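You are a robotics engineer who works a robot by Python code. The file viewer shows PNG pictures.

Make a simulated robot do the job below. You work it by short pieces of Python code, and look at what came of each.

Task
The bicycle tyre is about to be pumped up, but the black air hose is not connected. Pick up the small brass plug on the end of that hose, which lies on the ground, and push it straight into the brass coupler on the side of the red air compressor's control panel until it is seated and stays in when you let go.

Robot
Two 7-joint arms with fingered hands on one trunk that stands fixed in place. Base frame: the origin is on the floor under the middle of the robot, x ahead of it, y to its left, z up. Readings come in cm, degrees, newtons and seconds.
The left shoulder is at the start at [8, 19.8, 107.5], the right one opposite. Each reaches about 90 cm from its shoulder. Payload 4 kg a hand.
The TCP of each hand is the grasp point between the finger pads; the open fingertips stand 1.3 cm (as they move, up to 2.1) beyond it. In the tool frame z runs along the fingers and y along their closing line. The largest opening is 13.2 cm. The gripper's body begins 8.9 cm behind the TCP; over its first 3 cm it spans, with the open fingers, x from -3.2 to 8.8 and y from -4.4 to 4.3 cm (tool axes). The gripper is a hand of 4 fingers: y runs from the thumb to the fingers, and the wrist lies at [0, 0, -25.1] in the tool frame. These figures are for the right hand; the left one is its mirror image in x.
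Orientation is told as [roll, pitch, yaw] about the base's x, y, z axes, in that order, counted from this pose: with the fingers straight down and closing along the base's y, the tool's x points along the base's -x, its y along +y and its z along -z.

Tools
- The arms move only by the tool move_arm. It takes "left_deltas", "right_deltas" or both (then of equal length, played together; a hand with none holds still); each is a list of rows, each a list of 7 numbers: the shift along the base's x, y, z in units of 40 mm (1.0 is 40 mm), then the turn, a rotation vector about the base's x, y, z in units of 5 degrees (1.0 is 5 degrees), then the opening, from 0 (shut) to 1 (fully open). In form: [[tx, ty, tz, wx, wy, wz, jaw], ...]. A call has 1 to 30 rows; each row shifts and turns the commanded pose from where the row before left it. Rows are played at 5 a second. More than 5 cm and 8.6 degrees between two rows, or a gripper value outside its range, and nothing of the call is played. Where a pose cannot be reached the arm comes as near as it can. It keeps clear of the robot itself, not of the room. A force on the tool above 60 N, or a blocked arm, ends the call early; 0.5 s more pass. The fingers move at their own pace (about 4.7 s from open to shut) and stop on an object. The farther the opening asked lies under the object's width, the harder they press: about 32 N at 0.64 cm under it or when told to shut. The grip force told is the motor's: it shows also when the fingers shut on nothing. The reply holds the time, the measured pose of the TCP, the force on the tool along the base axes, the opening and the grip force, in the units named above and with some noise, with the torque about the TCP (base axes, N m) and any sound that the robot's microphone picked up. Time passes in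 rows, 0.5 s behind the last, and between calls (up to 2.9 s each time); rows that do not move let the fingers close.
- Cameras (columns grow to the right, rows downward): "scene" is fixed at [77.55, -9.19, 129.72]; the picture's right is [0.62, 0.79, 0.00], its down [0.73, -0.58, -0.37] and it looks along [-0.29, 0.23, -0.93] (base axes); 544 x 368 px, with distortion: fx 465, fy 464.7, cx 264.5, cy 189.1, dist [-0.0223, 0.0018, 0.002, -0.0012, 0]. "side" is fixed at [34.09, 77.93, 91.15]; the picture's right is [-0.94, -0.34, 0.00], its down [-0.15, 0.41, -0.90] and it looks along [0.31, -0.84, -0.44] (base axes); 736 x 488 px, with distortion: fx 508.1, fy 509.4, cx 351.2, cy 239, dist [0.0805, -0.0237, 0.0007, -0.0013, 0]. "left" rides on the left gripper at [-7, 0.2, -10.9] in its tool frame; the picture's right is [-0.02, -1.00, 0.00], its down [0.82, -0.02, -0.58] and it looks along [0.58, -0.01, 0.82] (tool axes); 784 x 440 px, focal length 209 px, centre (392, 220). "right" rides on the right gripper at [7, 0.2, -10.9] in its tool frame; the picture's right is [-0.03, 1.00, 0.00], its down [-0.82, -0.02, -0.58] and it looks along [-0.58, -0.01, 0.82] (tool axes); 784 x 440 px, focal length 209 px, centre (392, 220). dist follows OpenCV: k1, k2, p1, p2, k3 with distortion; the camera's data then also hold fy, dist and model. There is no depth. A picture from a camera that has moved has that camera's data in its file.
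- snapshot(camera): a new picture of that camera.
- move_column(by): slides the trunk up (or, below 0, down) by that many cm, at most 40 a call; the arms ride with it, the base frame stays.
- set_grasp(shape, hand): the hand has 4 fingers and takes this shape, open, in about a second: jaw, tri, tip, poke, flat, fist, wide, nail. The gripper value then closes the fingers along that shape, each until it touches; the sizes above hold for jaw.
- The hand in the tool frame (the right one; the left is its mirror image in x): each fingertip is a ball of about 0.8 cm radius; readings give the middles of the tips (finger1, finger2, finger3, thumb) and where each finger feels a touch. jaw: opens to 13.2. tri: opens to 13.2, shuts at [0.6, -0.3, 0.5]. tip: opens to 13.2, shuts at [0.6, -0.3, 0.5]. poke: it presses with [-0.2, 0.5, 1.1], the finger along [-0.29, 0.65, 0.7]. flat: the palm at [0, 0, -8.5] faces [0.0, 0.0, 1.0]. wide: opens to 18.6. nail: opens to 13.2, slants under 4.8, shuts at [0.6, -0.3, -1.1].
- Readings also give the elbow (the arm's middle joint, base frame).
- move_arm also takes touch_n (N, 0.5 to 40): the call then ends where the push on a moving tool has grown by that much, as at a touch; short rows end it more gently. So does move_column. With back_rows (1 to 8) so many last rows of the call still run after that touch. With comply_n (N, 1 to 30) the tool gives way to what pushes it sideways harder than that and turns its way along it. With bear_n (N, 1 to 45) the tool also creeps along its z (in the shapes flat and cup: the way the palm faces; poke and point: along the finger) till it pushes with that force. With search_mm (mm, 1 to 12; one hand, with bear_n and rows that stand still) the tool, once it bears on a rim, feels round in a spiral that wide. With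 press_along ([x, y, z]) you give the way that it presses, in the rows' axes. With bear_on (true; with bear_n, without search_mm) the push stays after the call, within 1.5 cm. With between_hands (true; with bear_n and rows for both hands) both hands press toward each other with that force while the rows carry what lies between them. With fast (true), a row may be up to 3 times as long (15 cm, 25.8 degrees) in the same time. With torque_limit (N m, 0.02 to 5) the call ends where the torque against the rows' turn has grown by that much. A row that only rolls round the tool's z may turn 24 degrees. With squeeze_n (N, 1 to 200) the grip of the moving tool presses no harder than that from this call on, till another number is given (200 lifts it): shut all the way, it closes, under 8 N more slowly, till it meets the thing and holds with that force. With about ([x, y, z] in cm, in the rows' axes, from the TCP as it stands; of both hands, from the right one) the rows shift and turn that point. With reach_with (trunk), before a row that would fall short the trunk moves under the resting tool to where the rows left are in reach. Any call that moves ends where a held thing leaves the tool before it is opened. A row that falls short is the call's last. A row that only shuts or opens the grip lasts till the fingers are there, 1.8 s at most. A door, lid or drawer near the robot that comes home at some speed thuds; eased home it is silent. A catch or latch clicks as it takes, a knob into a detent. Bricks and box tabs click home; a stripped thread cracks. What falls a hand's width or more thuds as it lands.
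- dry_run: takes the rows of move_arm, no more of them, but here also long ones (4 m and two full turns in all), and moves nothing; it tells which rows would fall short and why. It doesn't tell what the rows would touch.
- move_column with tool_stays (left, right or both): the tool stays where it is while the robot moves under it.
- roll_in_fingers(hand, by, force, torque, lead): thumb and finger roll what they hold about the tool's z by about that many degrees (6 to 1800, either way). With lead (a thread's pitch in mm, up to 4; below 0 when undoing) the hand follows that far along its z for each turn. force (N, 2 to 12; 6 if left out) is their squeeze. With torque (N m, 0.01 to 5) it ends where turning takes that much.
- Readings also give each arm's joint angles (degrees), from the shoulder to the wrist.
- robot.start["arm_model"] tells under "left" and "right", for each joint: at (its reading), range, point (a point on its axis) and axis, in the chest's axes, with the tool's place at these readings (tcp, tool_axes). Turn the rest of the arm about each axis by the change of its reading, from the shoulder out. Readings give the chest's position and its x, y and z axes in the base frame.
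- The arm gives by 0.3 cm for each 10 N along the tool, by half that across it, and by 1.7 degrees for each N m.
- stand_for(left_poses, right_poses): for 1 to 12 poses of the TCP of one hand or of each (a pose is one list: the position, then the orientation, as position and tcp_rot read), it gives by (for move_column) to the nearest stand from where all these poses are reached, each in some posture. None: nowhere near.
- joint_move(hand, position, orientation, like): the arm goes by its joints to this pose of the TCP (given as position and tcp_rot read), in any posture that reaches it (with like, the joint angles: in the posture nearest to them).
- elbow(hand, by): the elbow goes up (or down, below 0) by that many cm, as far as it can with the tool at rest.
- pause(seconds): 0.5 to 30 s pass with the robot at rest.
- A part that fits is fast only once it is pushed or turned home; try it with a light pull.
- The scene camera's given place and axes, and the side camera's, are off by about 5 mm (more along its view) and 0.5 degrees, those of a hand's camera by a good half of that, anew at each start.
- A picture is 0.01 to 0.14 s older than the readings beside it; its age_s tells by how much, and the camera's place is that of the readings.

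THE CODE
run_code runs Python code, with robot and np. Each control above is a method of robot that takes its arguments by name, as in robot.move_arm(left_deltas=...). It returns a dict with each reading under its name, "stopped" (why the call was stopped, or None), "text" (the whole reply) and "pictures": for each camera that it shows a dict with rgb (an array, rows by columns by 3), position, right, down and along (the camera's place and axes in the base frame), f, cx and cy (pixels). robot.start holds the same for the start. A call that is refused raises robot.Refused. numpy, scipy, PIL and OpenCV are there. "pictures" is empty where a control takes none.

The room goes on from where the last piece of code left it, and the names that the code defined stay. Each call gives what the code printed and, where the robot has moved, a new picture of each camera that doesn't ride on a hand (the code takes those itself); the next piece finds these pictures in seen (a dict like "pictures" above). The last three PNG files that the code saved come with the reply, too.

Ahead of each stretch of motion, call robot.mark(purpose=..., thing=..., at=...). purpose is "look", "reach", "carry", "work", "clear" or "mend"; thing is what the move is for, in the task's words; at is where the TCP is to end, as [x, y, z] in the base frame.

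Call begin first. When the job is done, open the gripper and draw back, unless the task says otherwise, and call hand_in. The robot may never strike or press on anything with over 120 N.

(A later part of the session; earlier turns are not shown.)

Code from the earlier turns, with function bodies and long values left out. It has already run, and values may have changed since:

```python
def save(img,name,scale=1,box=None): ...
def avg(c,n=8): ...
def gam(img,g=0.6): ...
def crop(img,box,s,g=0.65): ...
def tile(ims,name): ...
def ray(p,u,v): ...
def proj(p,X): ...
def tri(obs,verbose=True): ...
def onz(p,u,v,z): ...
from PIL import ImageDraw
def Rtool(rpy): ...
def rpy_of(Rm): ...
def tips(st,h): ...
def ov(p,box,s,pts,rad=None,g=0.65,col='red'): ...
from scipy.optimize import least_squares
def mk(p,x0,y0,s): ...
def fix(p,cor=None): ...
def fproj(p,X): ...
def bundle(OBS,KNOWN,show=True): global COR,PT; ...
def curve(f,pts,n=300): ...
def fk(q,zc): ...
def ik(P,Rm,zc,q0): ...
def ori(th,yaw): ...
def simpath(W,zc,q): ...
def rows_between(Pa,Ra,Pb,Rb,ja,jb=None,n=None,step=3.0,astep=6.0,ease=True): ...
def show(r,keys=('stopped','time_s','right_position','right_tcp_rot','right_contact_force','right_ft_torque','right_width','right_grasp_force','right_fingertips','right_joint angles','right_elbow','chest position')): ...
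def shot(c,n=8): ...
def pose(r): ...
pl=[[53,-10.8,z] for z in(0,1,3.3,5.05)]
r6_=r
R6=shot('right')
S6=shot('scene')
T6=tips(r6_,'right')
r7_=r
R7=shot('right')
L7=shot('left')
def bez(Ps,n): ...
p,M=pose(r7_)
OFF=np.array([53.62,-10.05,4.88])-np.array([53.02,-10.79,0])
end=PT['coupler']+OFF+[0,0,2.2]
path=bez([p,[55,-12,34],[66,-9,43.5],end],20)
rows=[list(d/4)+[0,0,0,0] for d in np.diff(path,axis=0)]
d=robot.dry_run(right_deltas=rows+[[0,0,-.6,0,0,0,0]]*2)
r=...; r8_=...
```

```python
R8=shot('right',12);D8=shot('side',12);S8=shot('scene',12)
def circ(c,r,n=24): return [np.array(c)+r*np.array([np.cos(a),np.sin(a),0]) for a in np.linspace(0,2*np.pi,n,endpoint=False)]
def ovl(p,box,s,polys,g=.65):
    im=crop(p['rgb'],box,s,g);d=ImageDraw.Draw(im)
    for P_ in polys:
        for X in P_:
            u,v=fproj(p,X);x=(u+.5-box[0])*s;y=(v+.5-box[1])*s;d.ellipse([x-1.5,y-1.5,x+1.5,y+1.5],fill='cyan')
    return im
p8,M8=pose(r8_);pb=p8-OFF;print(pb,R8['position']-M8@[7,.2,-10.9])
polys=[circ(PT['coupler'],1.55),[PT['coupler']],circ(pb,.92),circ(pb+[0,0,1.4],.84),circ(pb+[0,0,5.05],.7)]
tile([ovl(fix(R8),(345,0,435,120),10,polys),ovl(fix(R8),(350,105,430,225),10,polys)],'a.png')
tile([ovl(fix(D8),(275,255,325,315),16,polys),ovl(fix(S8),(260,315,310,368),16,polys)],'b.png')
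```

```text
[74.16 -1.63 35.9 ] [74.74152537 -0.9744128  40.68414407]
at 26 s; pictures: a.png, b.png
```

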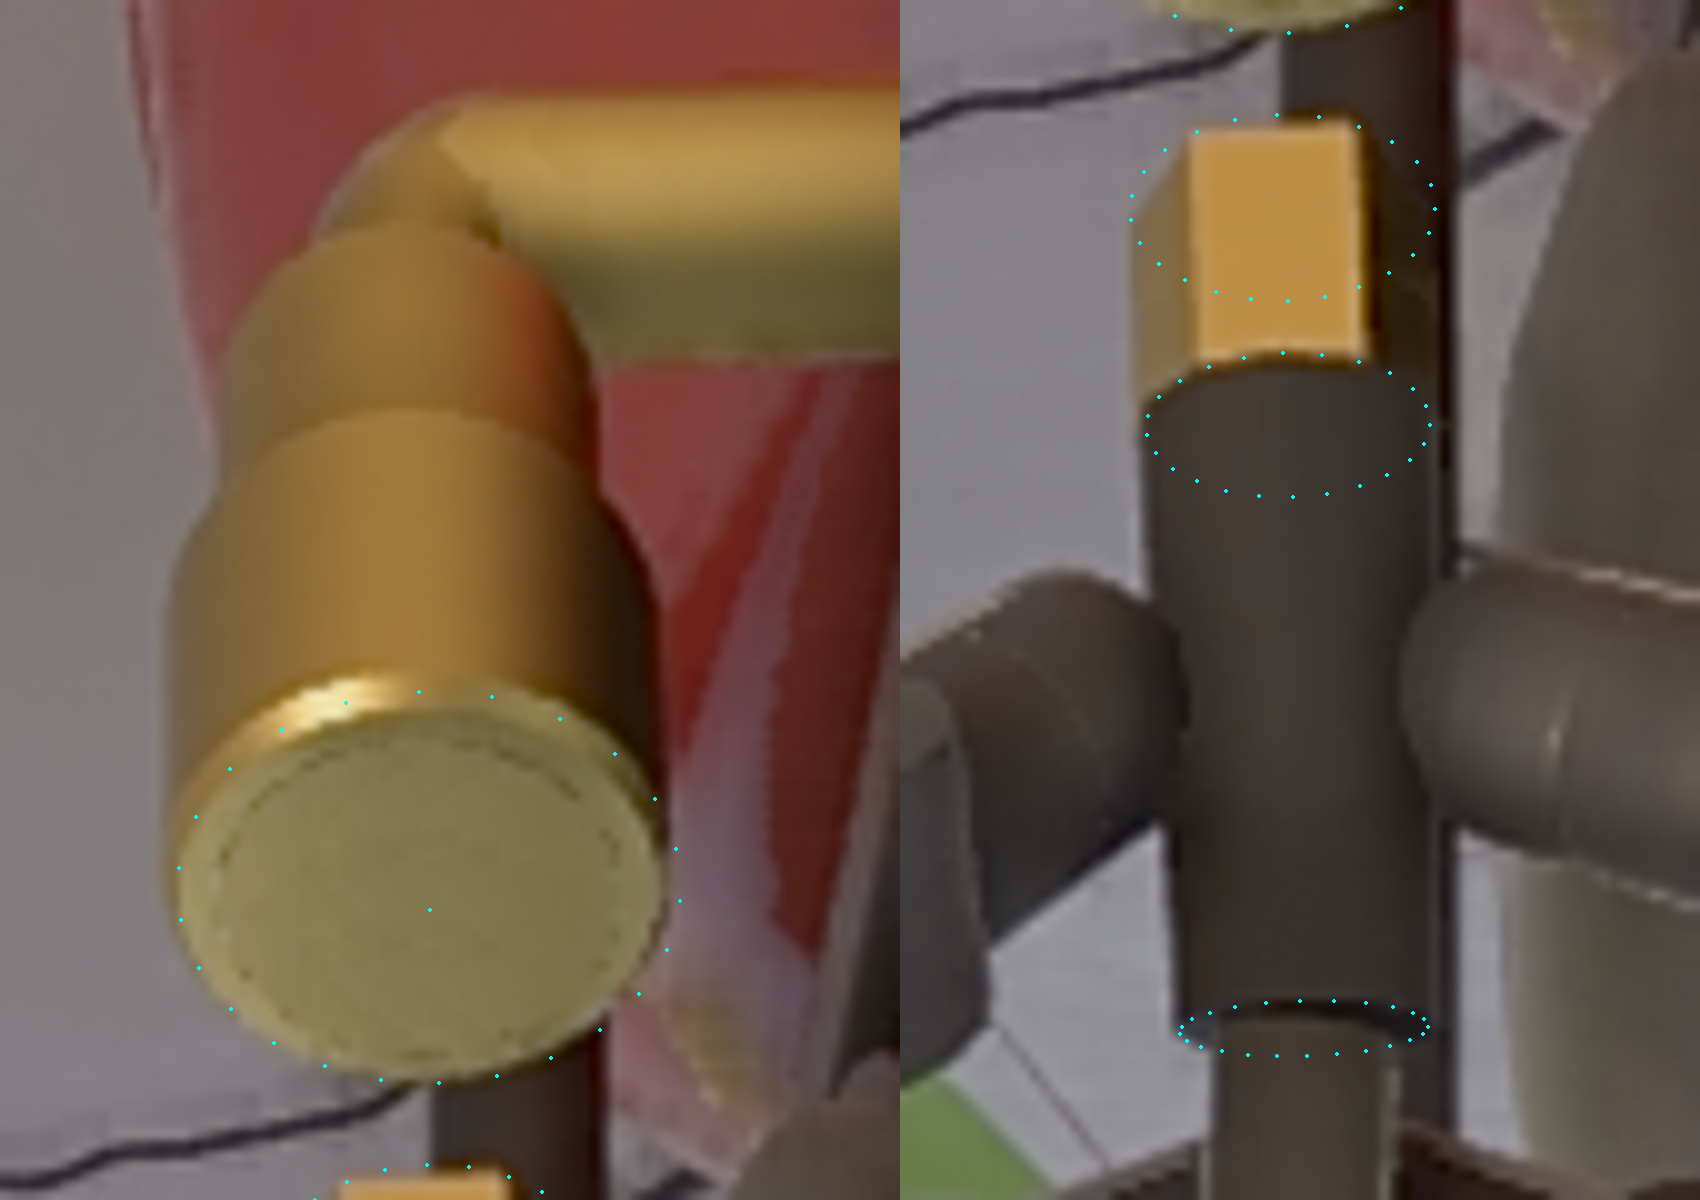

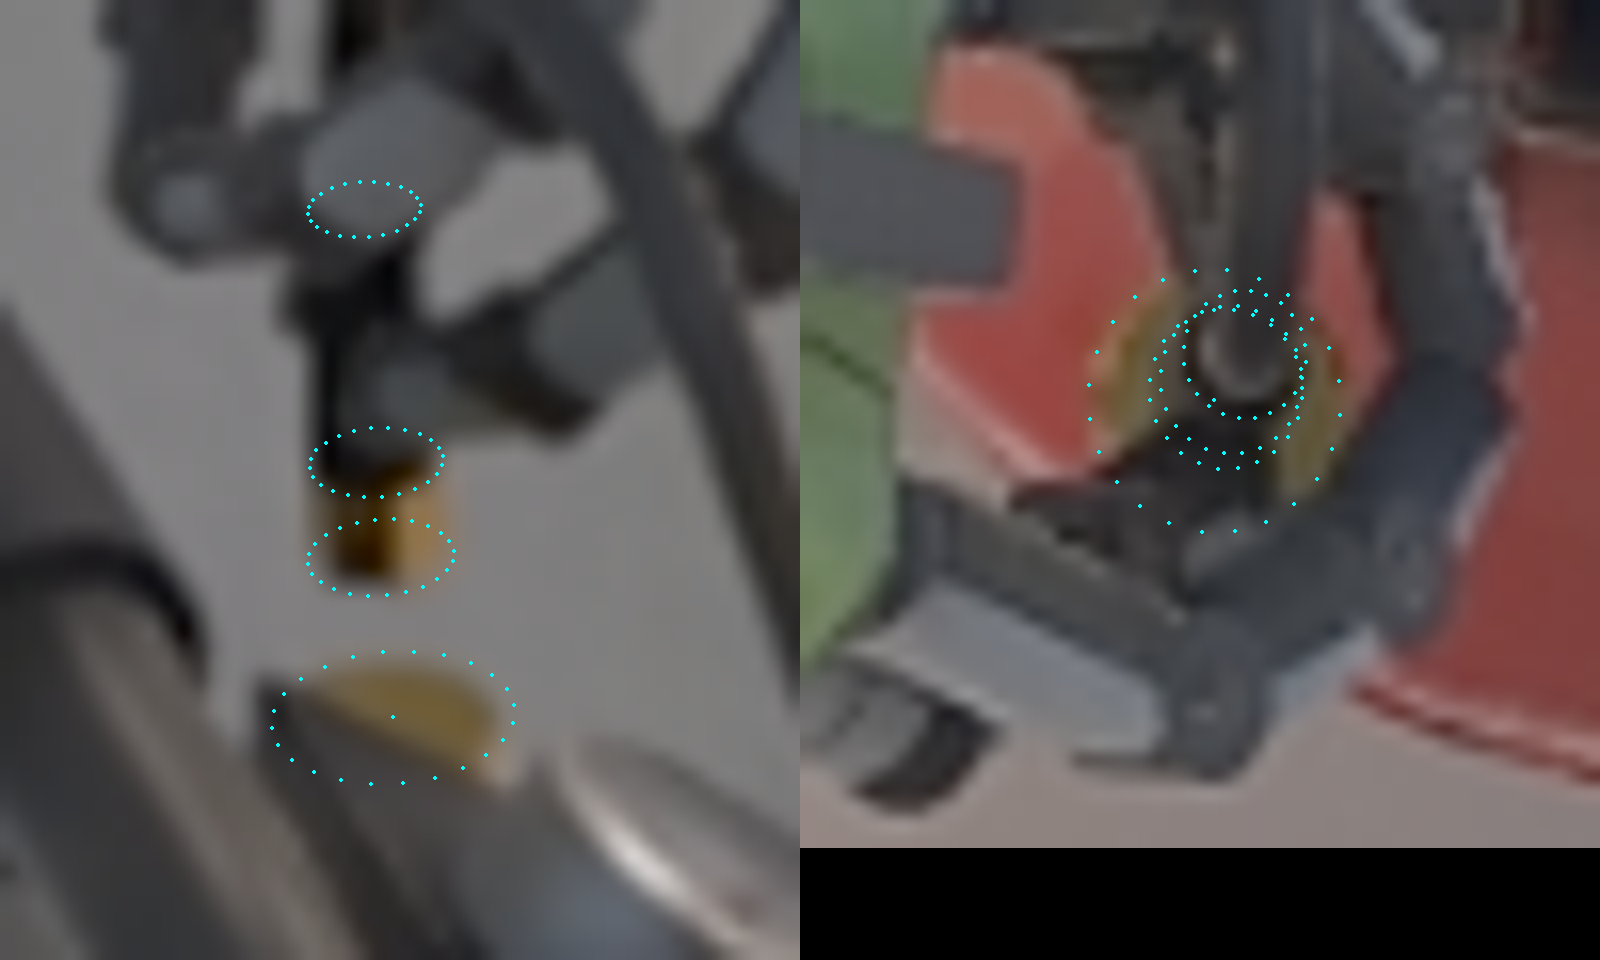

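```python
robot.mark(purpose='work',thing='brass plug into the brass coupler',at=[74.8,-0.95,36.6])
rows=[[.025/4,-.025/4,-.45/4,0,0,0,0]]*2+[[0,0,-.45/4,0,0,0,0]]*2+[[0,0,-.2/4,0,0,0,0]]*13
r=robot.move_arm(right_deltas=rows,touch_n=5);show(r);r9_=r
R9=shot('right');D9=shot('side')
p9,M9=pose(r9_);print('plug end',p9-OFF)
tile([crop(R9['rgb'],(325,40,455,230),6),crop(D9['rgb'],(275,255,325,325),16)],'a.png')
```

```text
time_s: 28.5
right_position: [74.83, -1.02, 38.34]
right_tcp_rot: [0.1, -45.1, 45.0]
right_contact_force: [-0.1, -1.4, 0.6]
right_ft_torque: [-0.02, -0.02, 0.03]
right_width: 1.28
right_grasp_force: 24.9
right_shape: tip
right_fingertips: [[1.78, 1.2, 0.37], [-1.77, 0.5, 0.11], [-1.83, -0.51, 0.09], [1.83, -1.28, 0.37]]
right_touch: [[1.75, 0.82, 0.44], -, -, [1.81, -0.82, 0.47]]
right_joint angles: [-6.5, 33.8, 16.8, 59.9, 53.2, -88.1, -101.6]
right_elbow: [32.17, -17.11, 48.72]
right joints allow a turn about the tool's z of: [280.0, -70.0]
trunk travel left (down, up): [-11.7, 72.3]
chest position: [0.2, 0.0, 70.67]
stopped in row 10 (right hand): the force on the tool changed by as much as was asked; the commanded pose now lies on the row's line, as far along as the tool got
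plug end [74.23 -1.76 33.46]
at 28 s; pictures: scene, side, a.png
```

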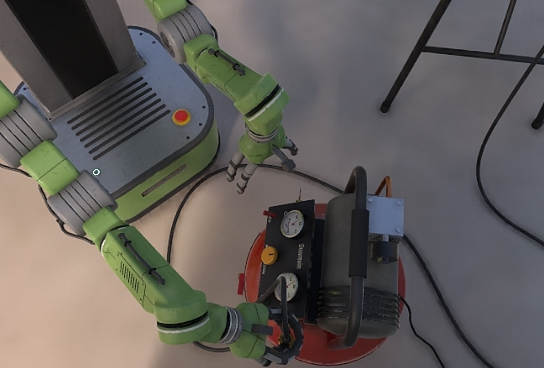

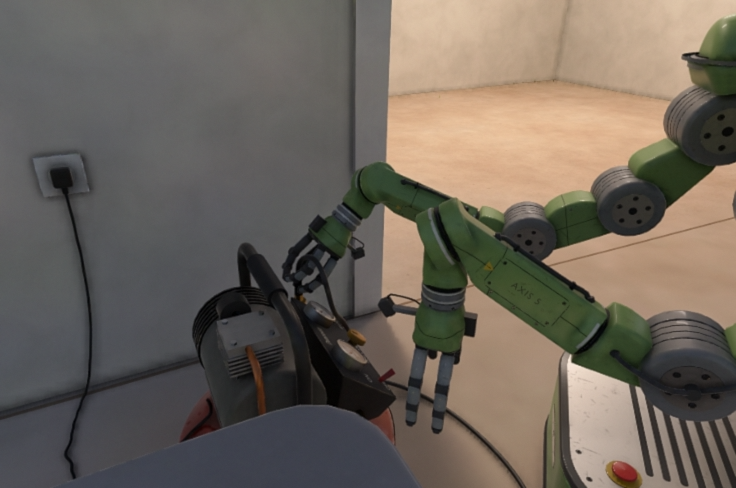

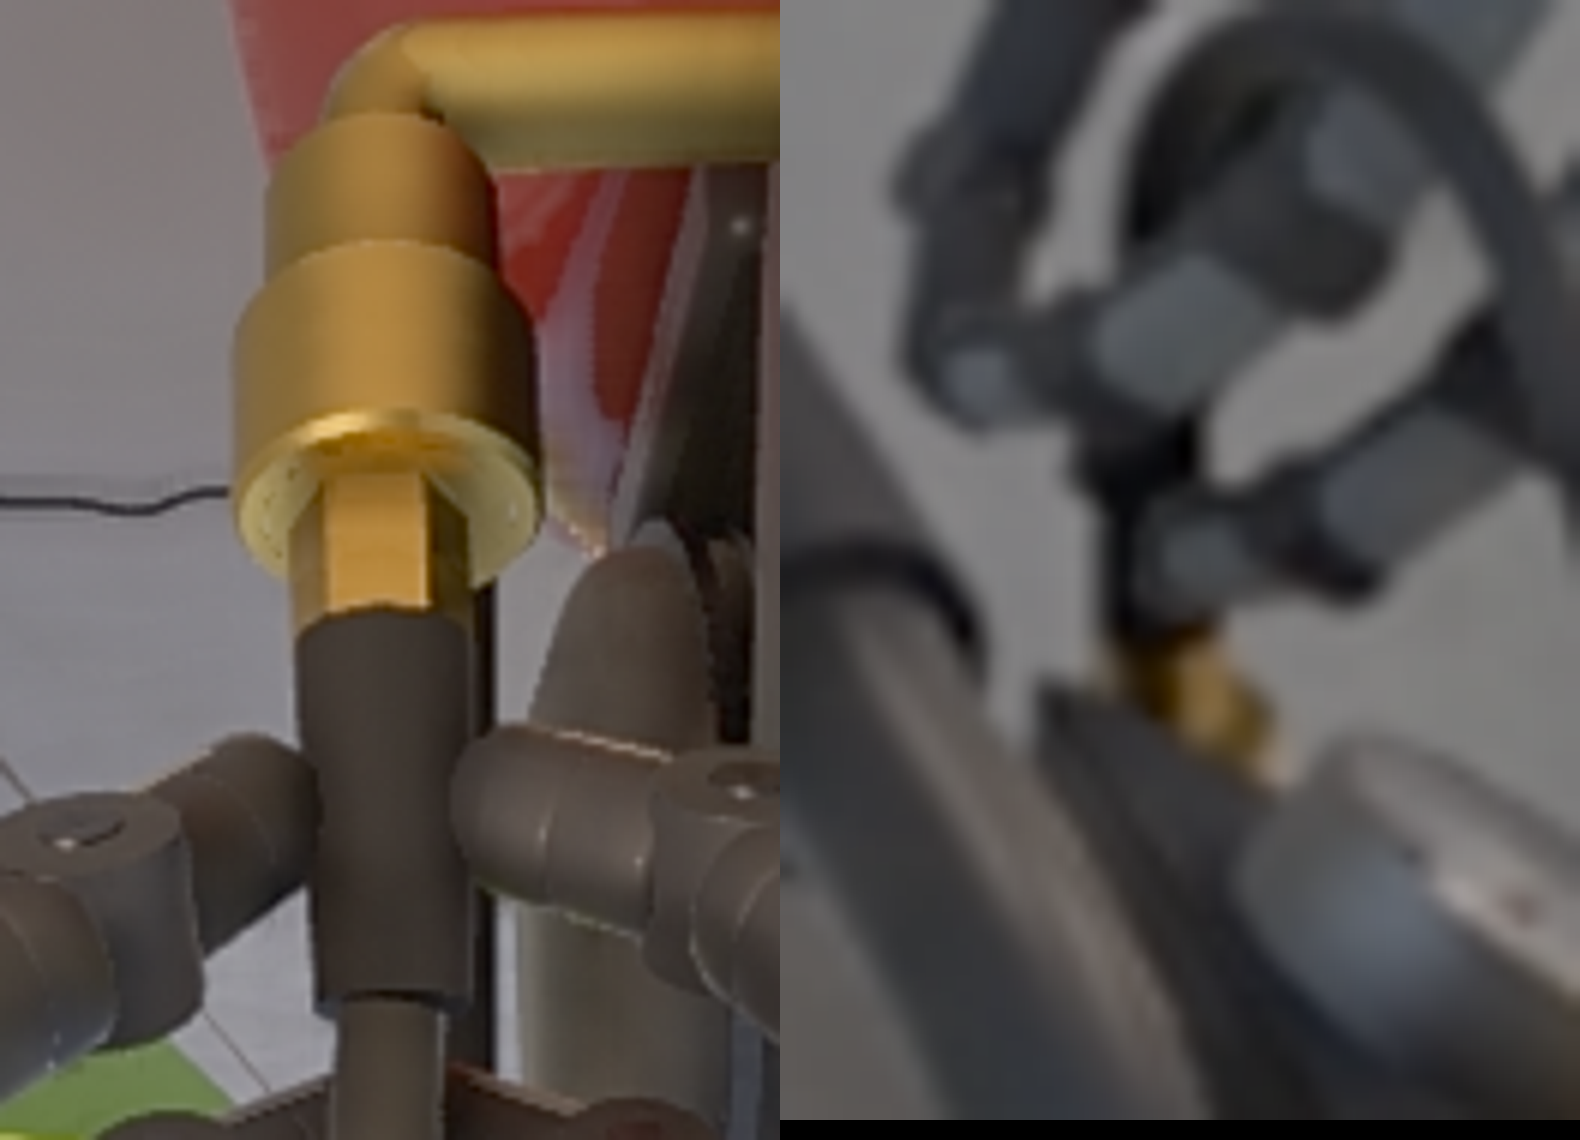

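```python
R9=shot('right',16)
crop(R9['rgb'],(358,98,422,152),24,.8).save('a.png')
crop(R8['rgb'],(356,60,420,114),24,.8).save('b.png')
crop(R8['rgb'],(358,98,422,152),24,.8).save('c.png')
```

```text
at 28 s; pictures: a.png, b.png, c.png
```

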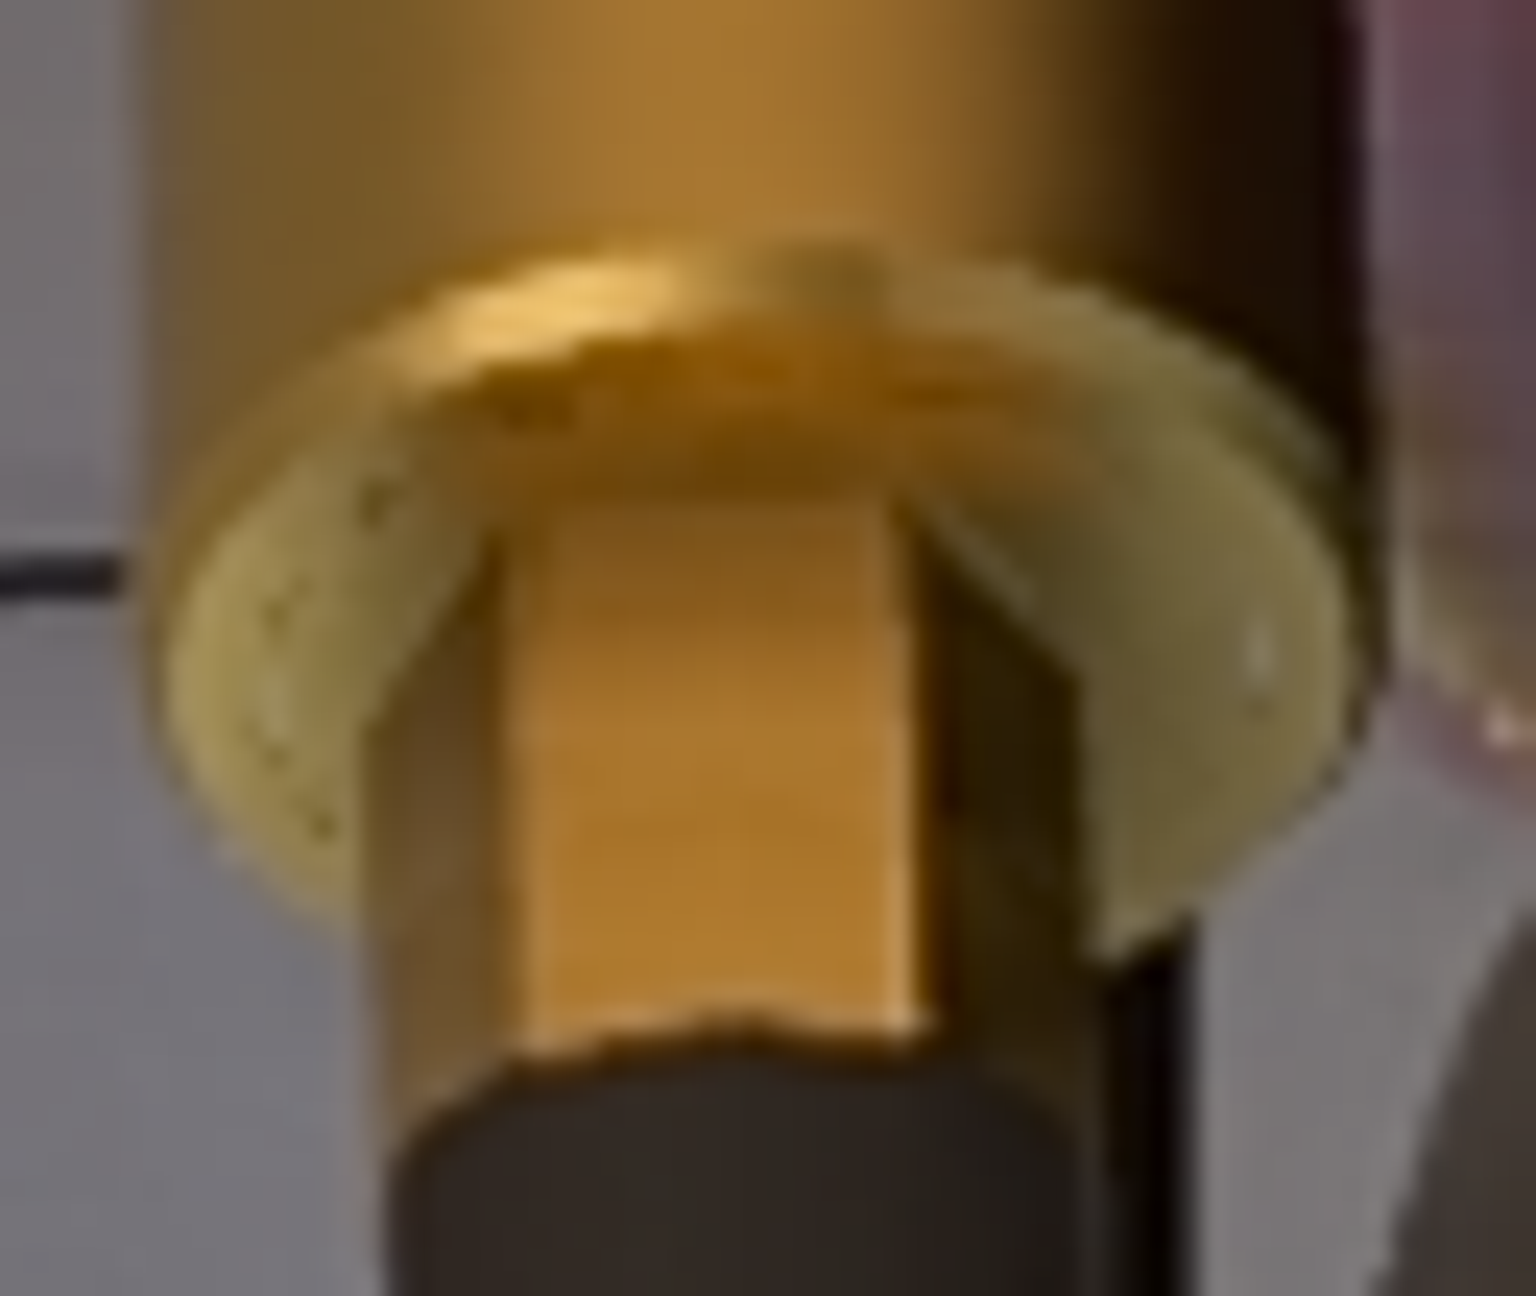

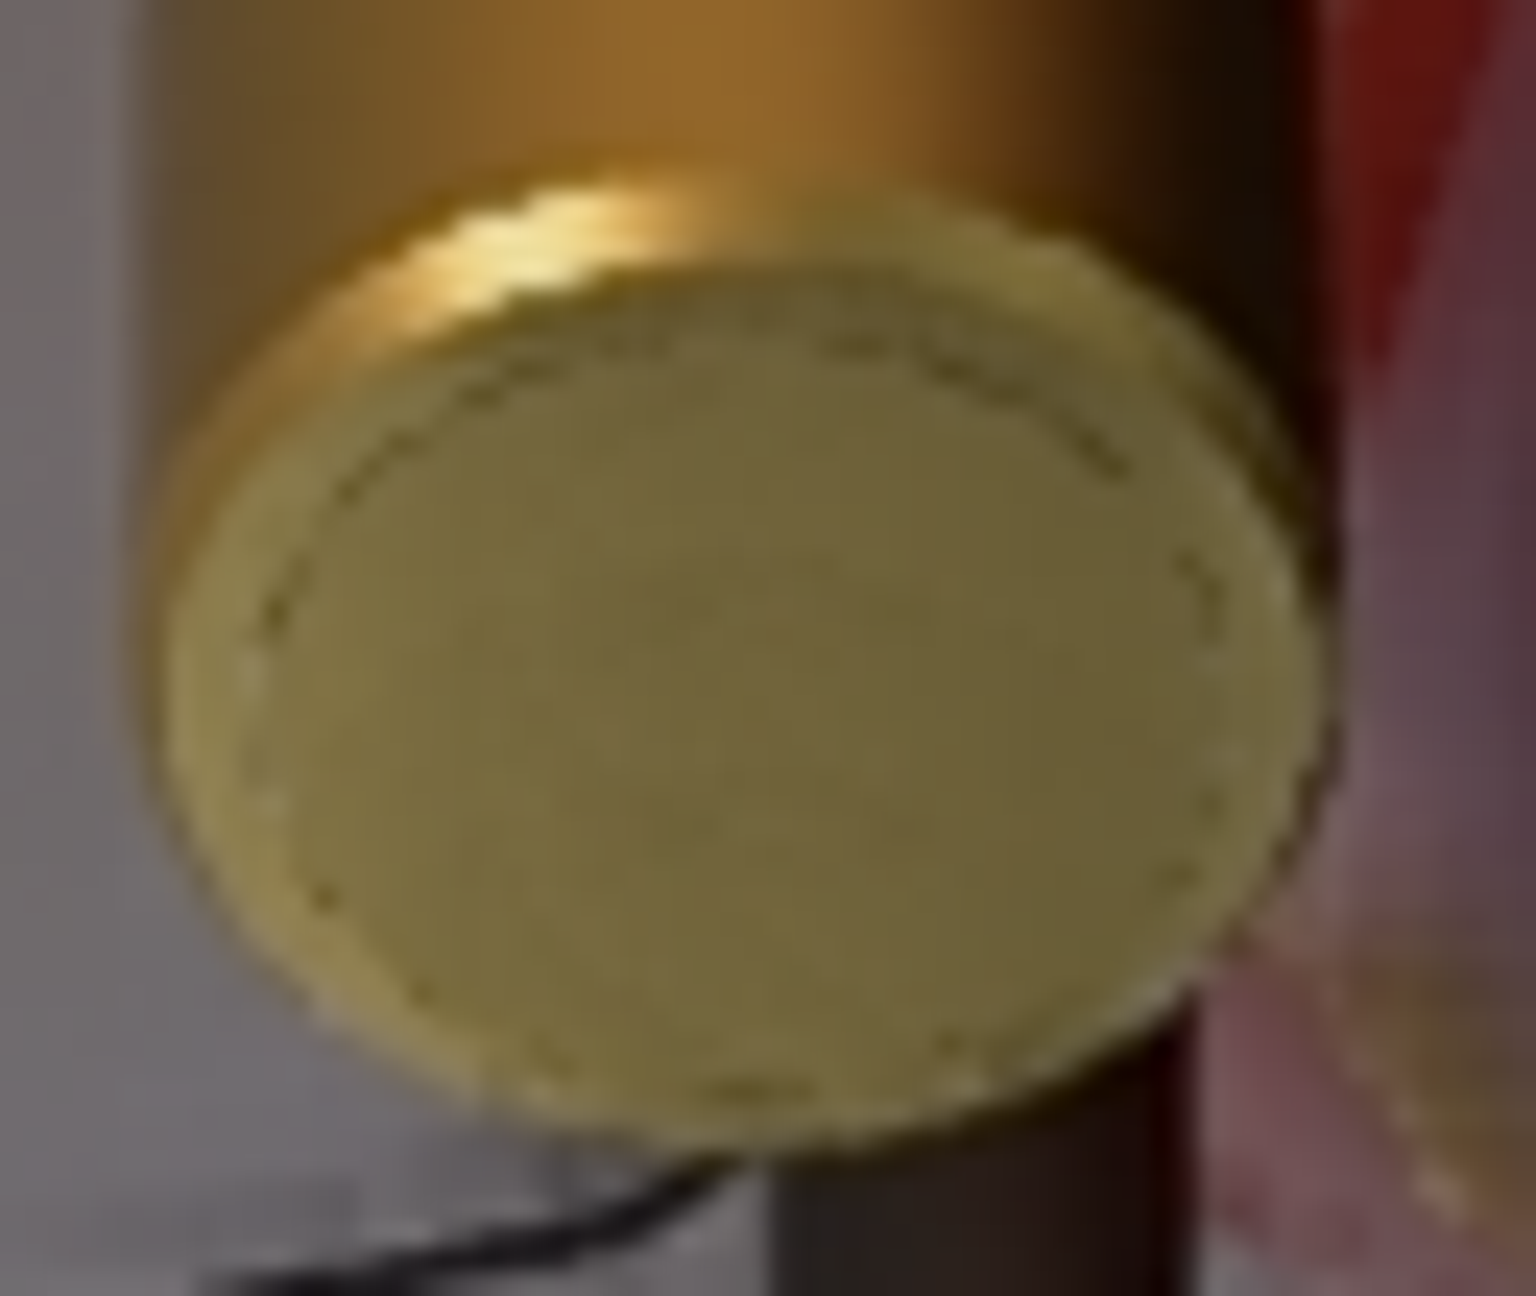

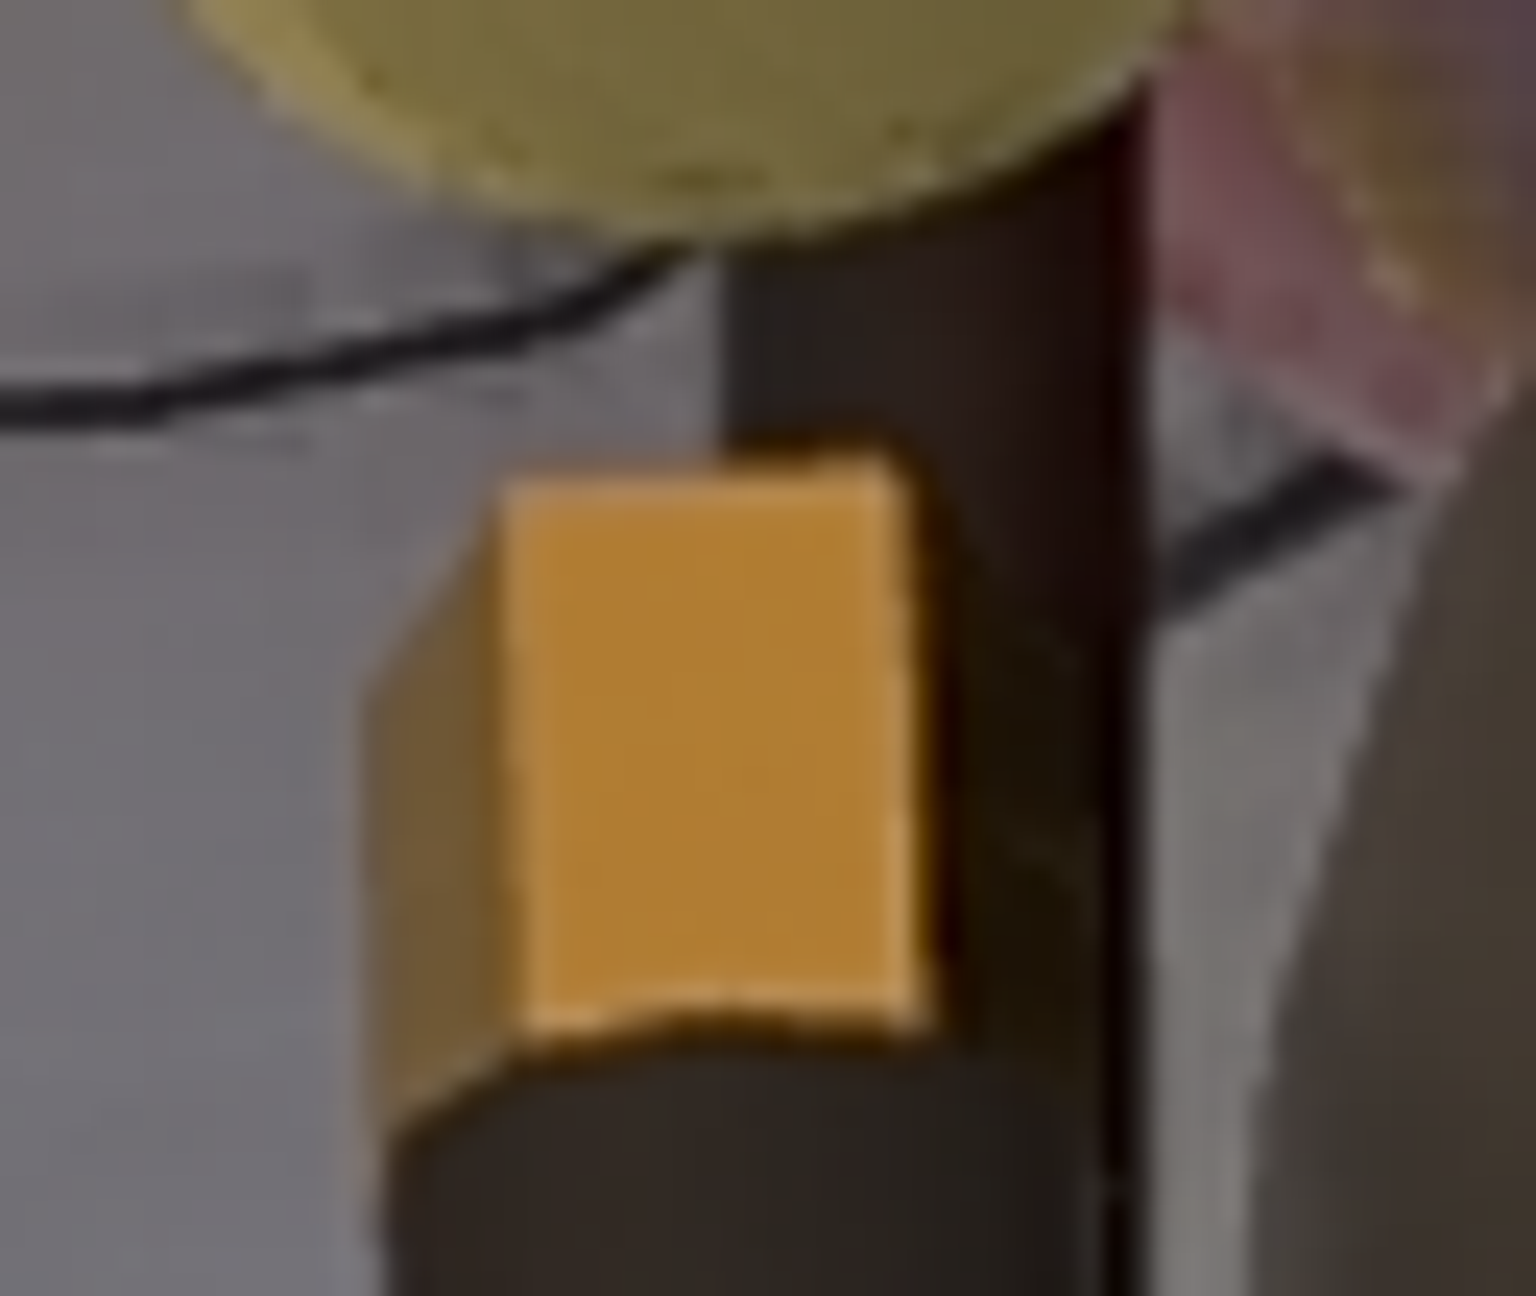

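```python
R9f=fix(R9);R8f=fix(R8)
a9=mk(R9,358,98,24);a8=mk(R8,356,60,24)
def fitc(p,f,pts,z):
    X=np.array([onz(p,*f(x,y)[1:3],z)[:2] for x,y in pts])
    s=least_squares(lambda c:np.linalg.norm(X-c[:2],axis=1)-c[2],[74,-1.6,1]);return s.x.round(3),np.abs(s.fun).max().round(3)
for z in(33.4,33.5,33.6):
    print(z,'R8 inner',fitc(R8f,a8,[(272,620),(345,490),(485,390),(640,348),(850,346),(990,385),(1115,465),(1190,565),(1215,800),(1180,875),(950,1040),(755,1090),(550,1055),(420,990),(325,895)],z))
    print(z,'R9 inner',fitc(R9f,a9,[(372,497),(280,610),(265,740),(322,825),(530,415),(940,388),(1258,650),(1255,708)],z),'outer',fitc(R9f,a9,[(165,680),(1352,655),(760,318),(450,385),(1200,435),(1130,945),(290,895)],z))
    h=np.array([onz(R9f,*a9(x,y)[1:3],z)[:2] for x,y in[(360,725),(497,512),(898,492),(1082,682)]])
    print('   hex',((h[0]+h[3])/2).round(3),(h[0]+h[2]-h[1]).round(3),(h[3]+h[1]-h[2]).round(3),np.linalg.norm(np.diff(h,axis=0),axis=1).round(2))
```

```text
33.4 R8 inner (array([74.244, -1.584,  1.26 ]), np.float64(0.031))
33.4 R9 inner (array([74.313, -1.44 ,  1.264]), np.float64(0.015)) outer (array([74.347, -1.411,  1.493]), np.float64(0.018))
   hex [74.377 -1.528] [74.361 -1.49 ] [74.392 -1.566] [0.93 0.96 0.9 ]
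33.5 R8 inner (array([74.161, -1.662,  1.248]), np.float64(0.03))
33.5 R9 inner (array([74.203, -1.546,  1.247]), np.float64(0.015)) outer (array([74.237, -1.517,  1.473]), np.float64(0.018))
   hex [74.267 -1.633] [74.251 -1.595] [74.282 -1.67 ] [0.92 0.95 0.89]
33.6 R8 inner (array([74.078, -1.741,  1.235]), np.float64(0.03))
33.6 R9 inner (array([74.094, -1.652,  1.231]), np.float64(0.014)) outer (array([74.128, -1.623,  1.454]), np.float64(0.018))
   hex [74.157 -1.737] [74.142 -1.7  ] [74.172 -1.774] [0.9  0.93 0.88]
at 28 s; pictures: none, as the robot has not moved
```

```python
rows=[[-.045/4,.10/4,.03/4,0,0,0,0]]+[[0,0,-.12/4,0,0,0,0]]*17
r=robot.move_arm(right_deltas=rows,touch_n=15);show(r);r10_=r
R10=shot('right');D10=shot('side')
p10,M10=pose(r10_);print('plug end',p10-OFF)
tile([crop(R10['rgb'],(325,40,455,230),6),crop(D10['rgb'],(275,255,325,325),16)],'a.png')
crop(R10['rgb'],(358,98,422,162),20,.8).save('b.png')
```

```text
time_s: 31.6
right_position: [74.92, -0.84, 38.25]
right_tcp_rot: [0.0, -45.5, 45.0]
right_contact_force: [0.1, 0.9, 3.9]
right_ft_torque: [-0.01, 0.06, 0.01]
right_width: 1.3
right_grasp_force: 25.1
right_shape: tip
right_fingertips: [[1.78, 1.2, 0.37], [-1.77, 0.5, 0.11], [-1.83, -0.51, 0.09], [1.83, -1.28, 0.37]]
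right_touch: [[1.82, 0.79, 0.37], -, -, [1.76, -0.76, 0.51]]
right_joint angles: [-6.6, 33.5, 16.9, 59.9, 53.1, -87.5, -101.8]
right_elbow: [32.37, -17.23, 48.72]
right joints allow a turn about the tool's z of: [280.0, -70.0]
trunk travel left (down, up): [-11.7, 72.3]
chest position: [0.17, 0.01, 70.66]
heard: snap
stopped in row 13 (right hand): the force on the tool changed by as much as was asked; the commanded pose now lies on the row's line, as far along as the tool got
plug end [74.32 -1.58 33.37]
at 32 s; pictures: scene, side, a.png, b.png
```

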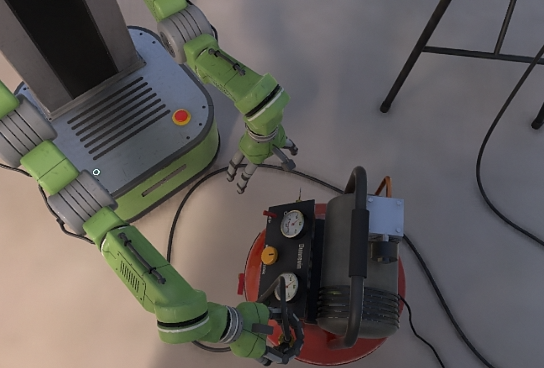

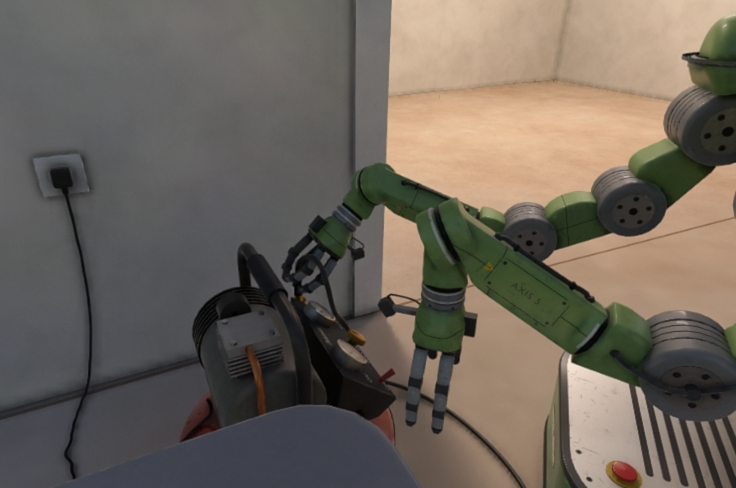

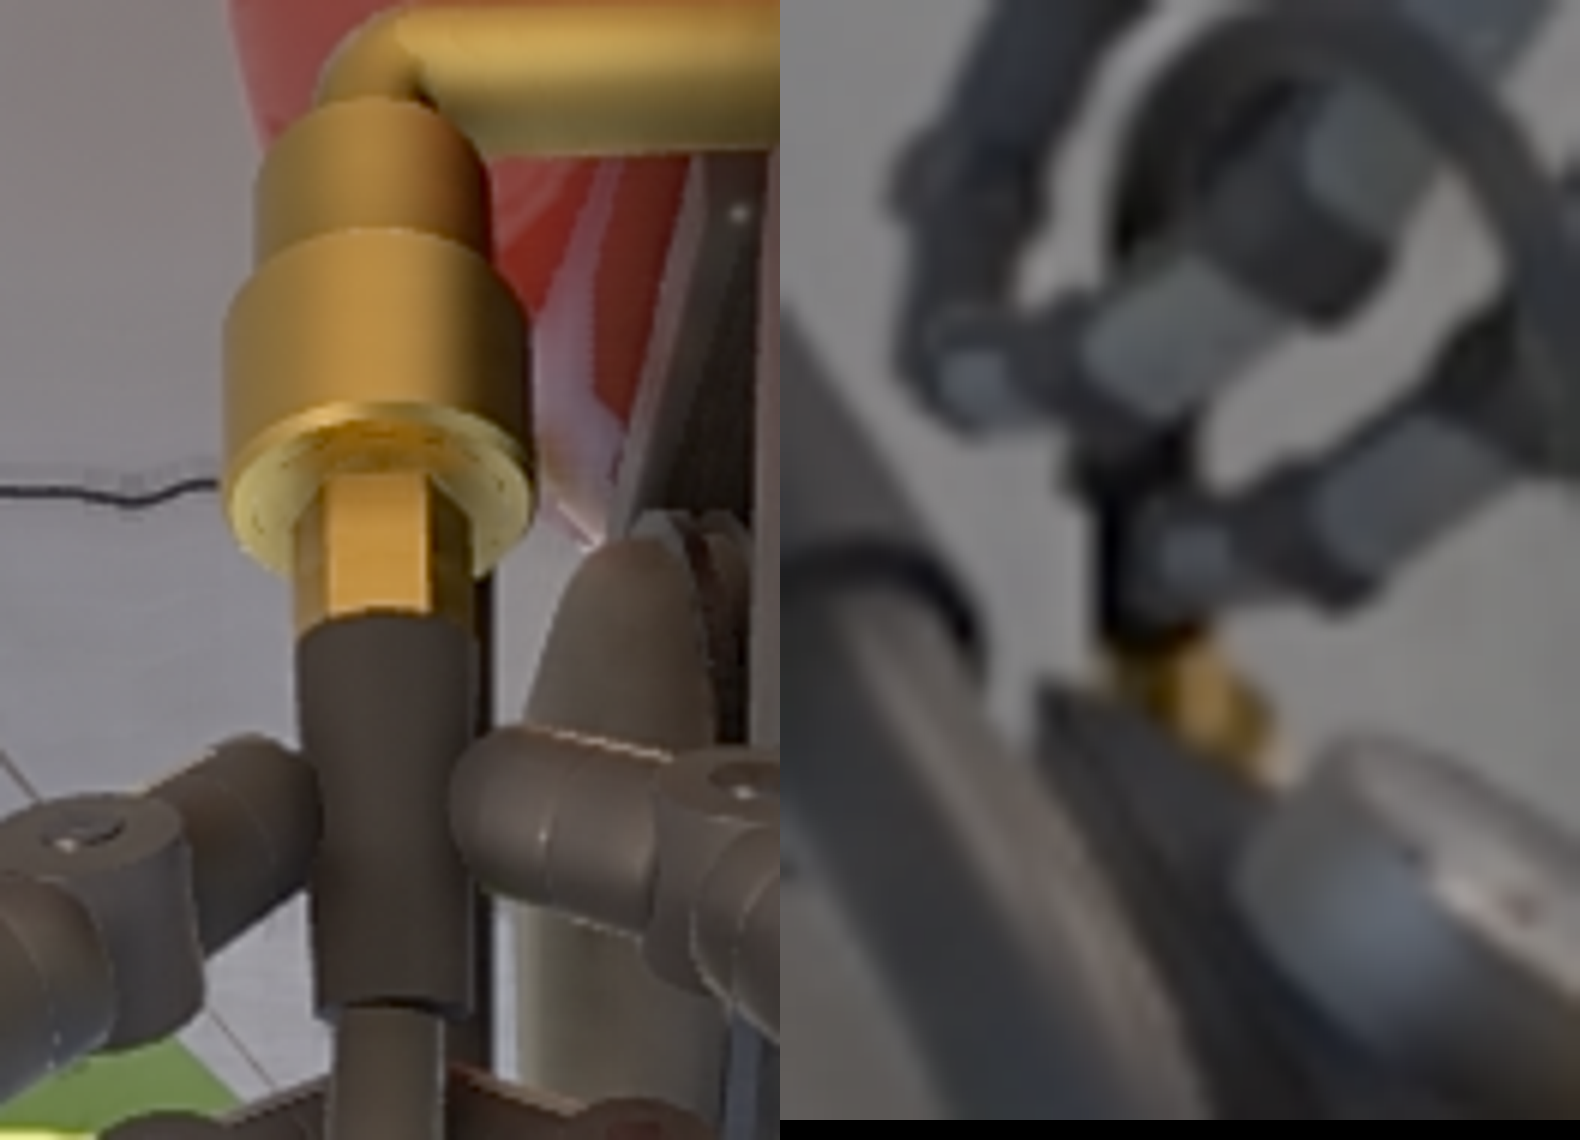

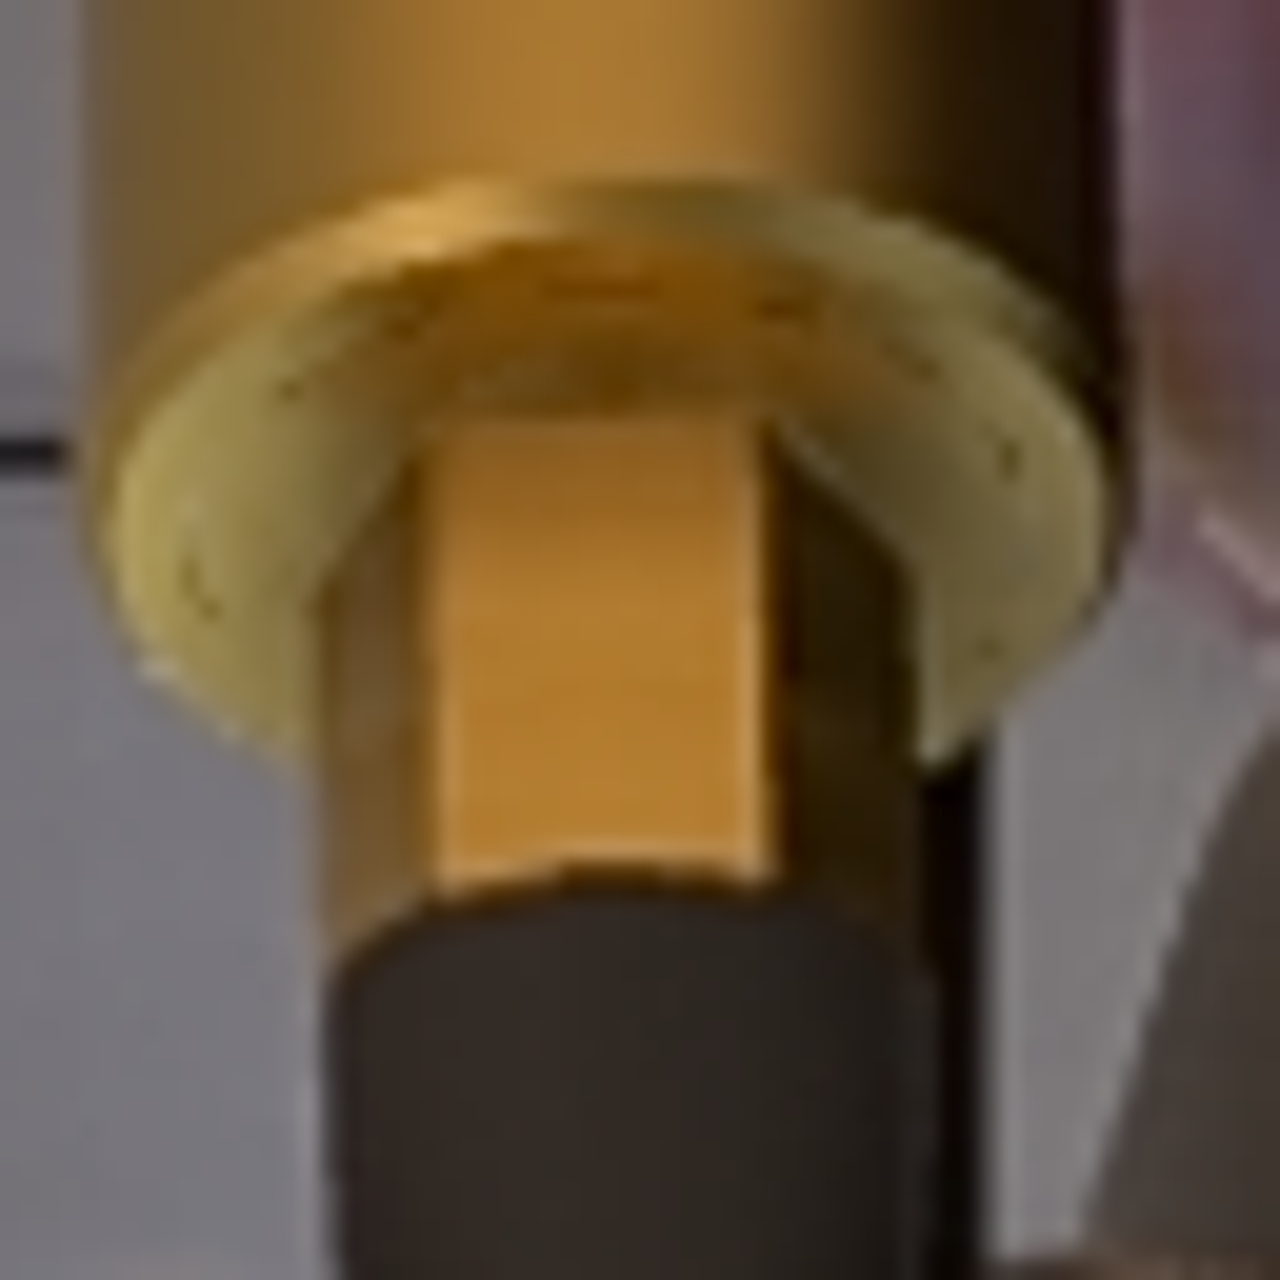

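```python
robot.mark(purpose='work',thing='brass plug in the coupler (light pull to check it)',at=[74.9,-0.85,38.5])
r=robot.move_arm(right_deltas=[[0,0,.1/4,0,0,0,0]]*6+[[0]*7]*2,touch_n=10);show(r);r11_=r
R11=shot('right')
tile([crop(R10['rgb'],(345,70,435,220),8),crop(R11['rgb'],(345,70,435,220),8)],'a.png')
```

```text
time_s: 33.4
right_position: [74.89, -0.81, 38.32]
right_tcp_rot: [0.1, -45.2, 44.9]
right_contact_force: [5.9, 0.7, -6.0]
right_mean force: [3.51, 1.14, -6.03]
right_ft_torque: [0.04, -0.12, 0.05]
right_width: 1.28
right_grasp_force: 24.7
right_shape: tip
right_fingertips: [[1.78, 1.18, 0.4], [-1.77, 0.5, 0.11], [-1.83, -0.51, 0.09], [1.83, -1.28, 0.37]]
right_touch: [[1.79, 0.76, 0.55], -, -, [1.75, -0.85, 0.45]]
right_joint angles: [-6.6, 33.4, 17.2, 60.1, 53.2, -88.2, -101.4]
right_elbow: [32.39, -16.76, 48.89]
right joints allow a turn about the tool's z of: [280.0, -70.0]
trunk travel left (down, up): [-11.7, 72.3]
chest position: [0.41, 0.05, 70.81]
at 33 s; pictures: scene, side, a.png
```

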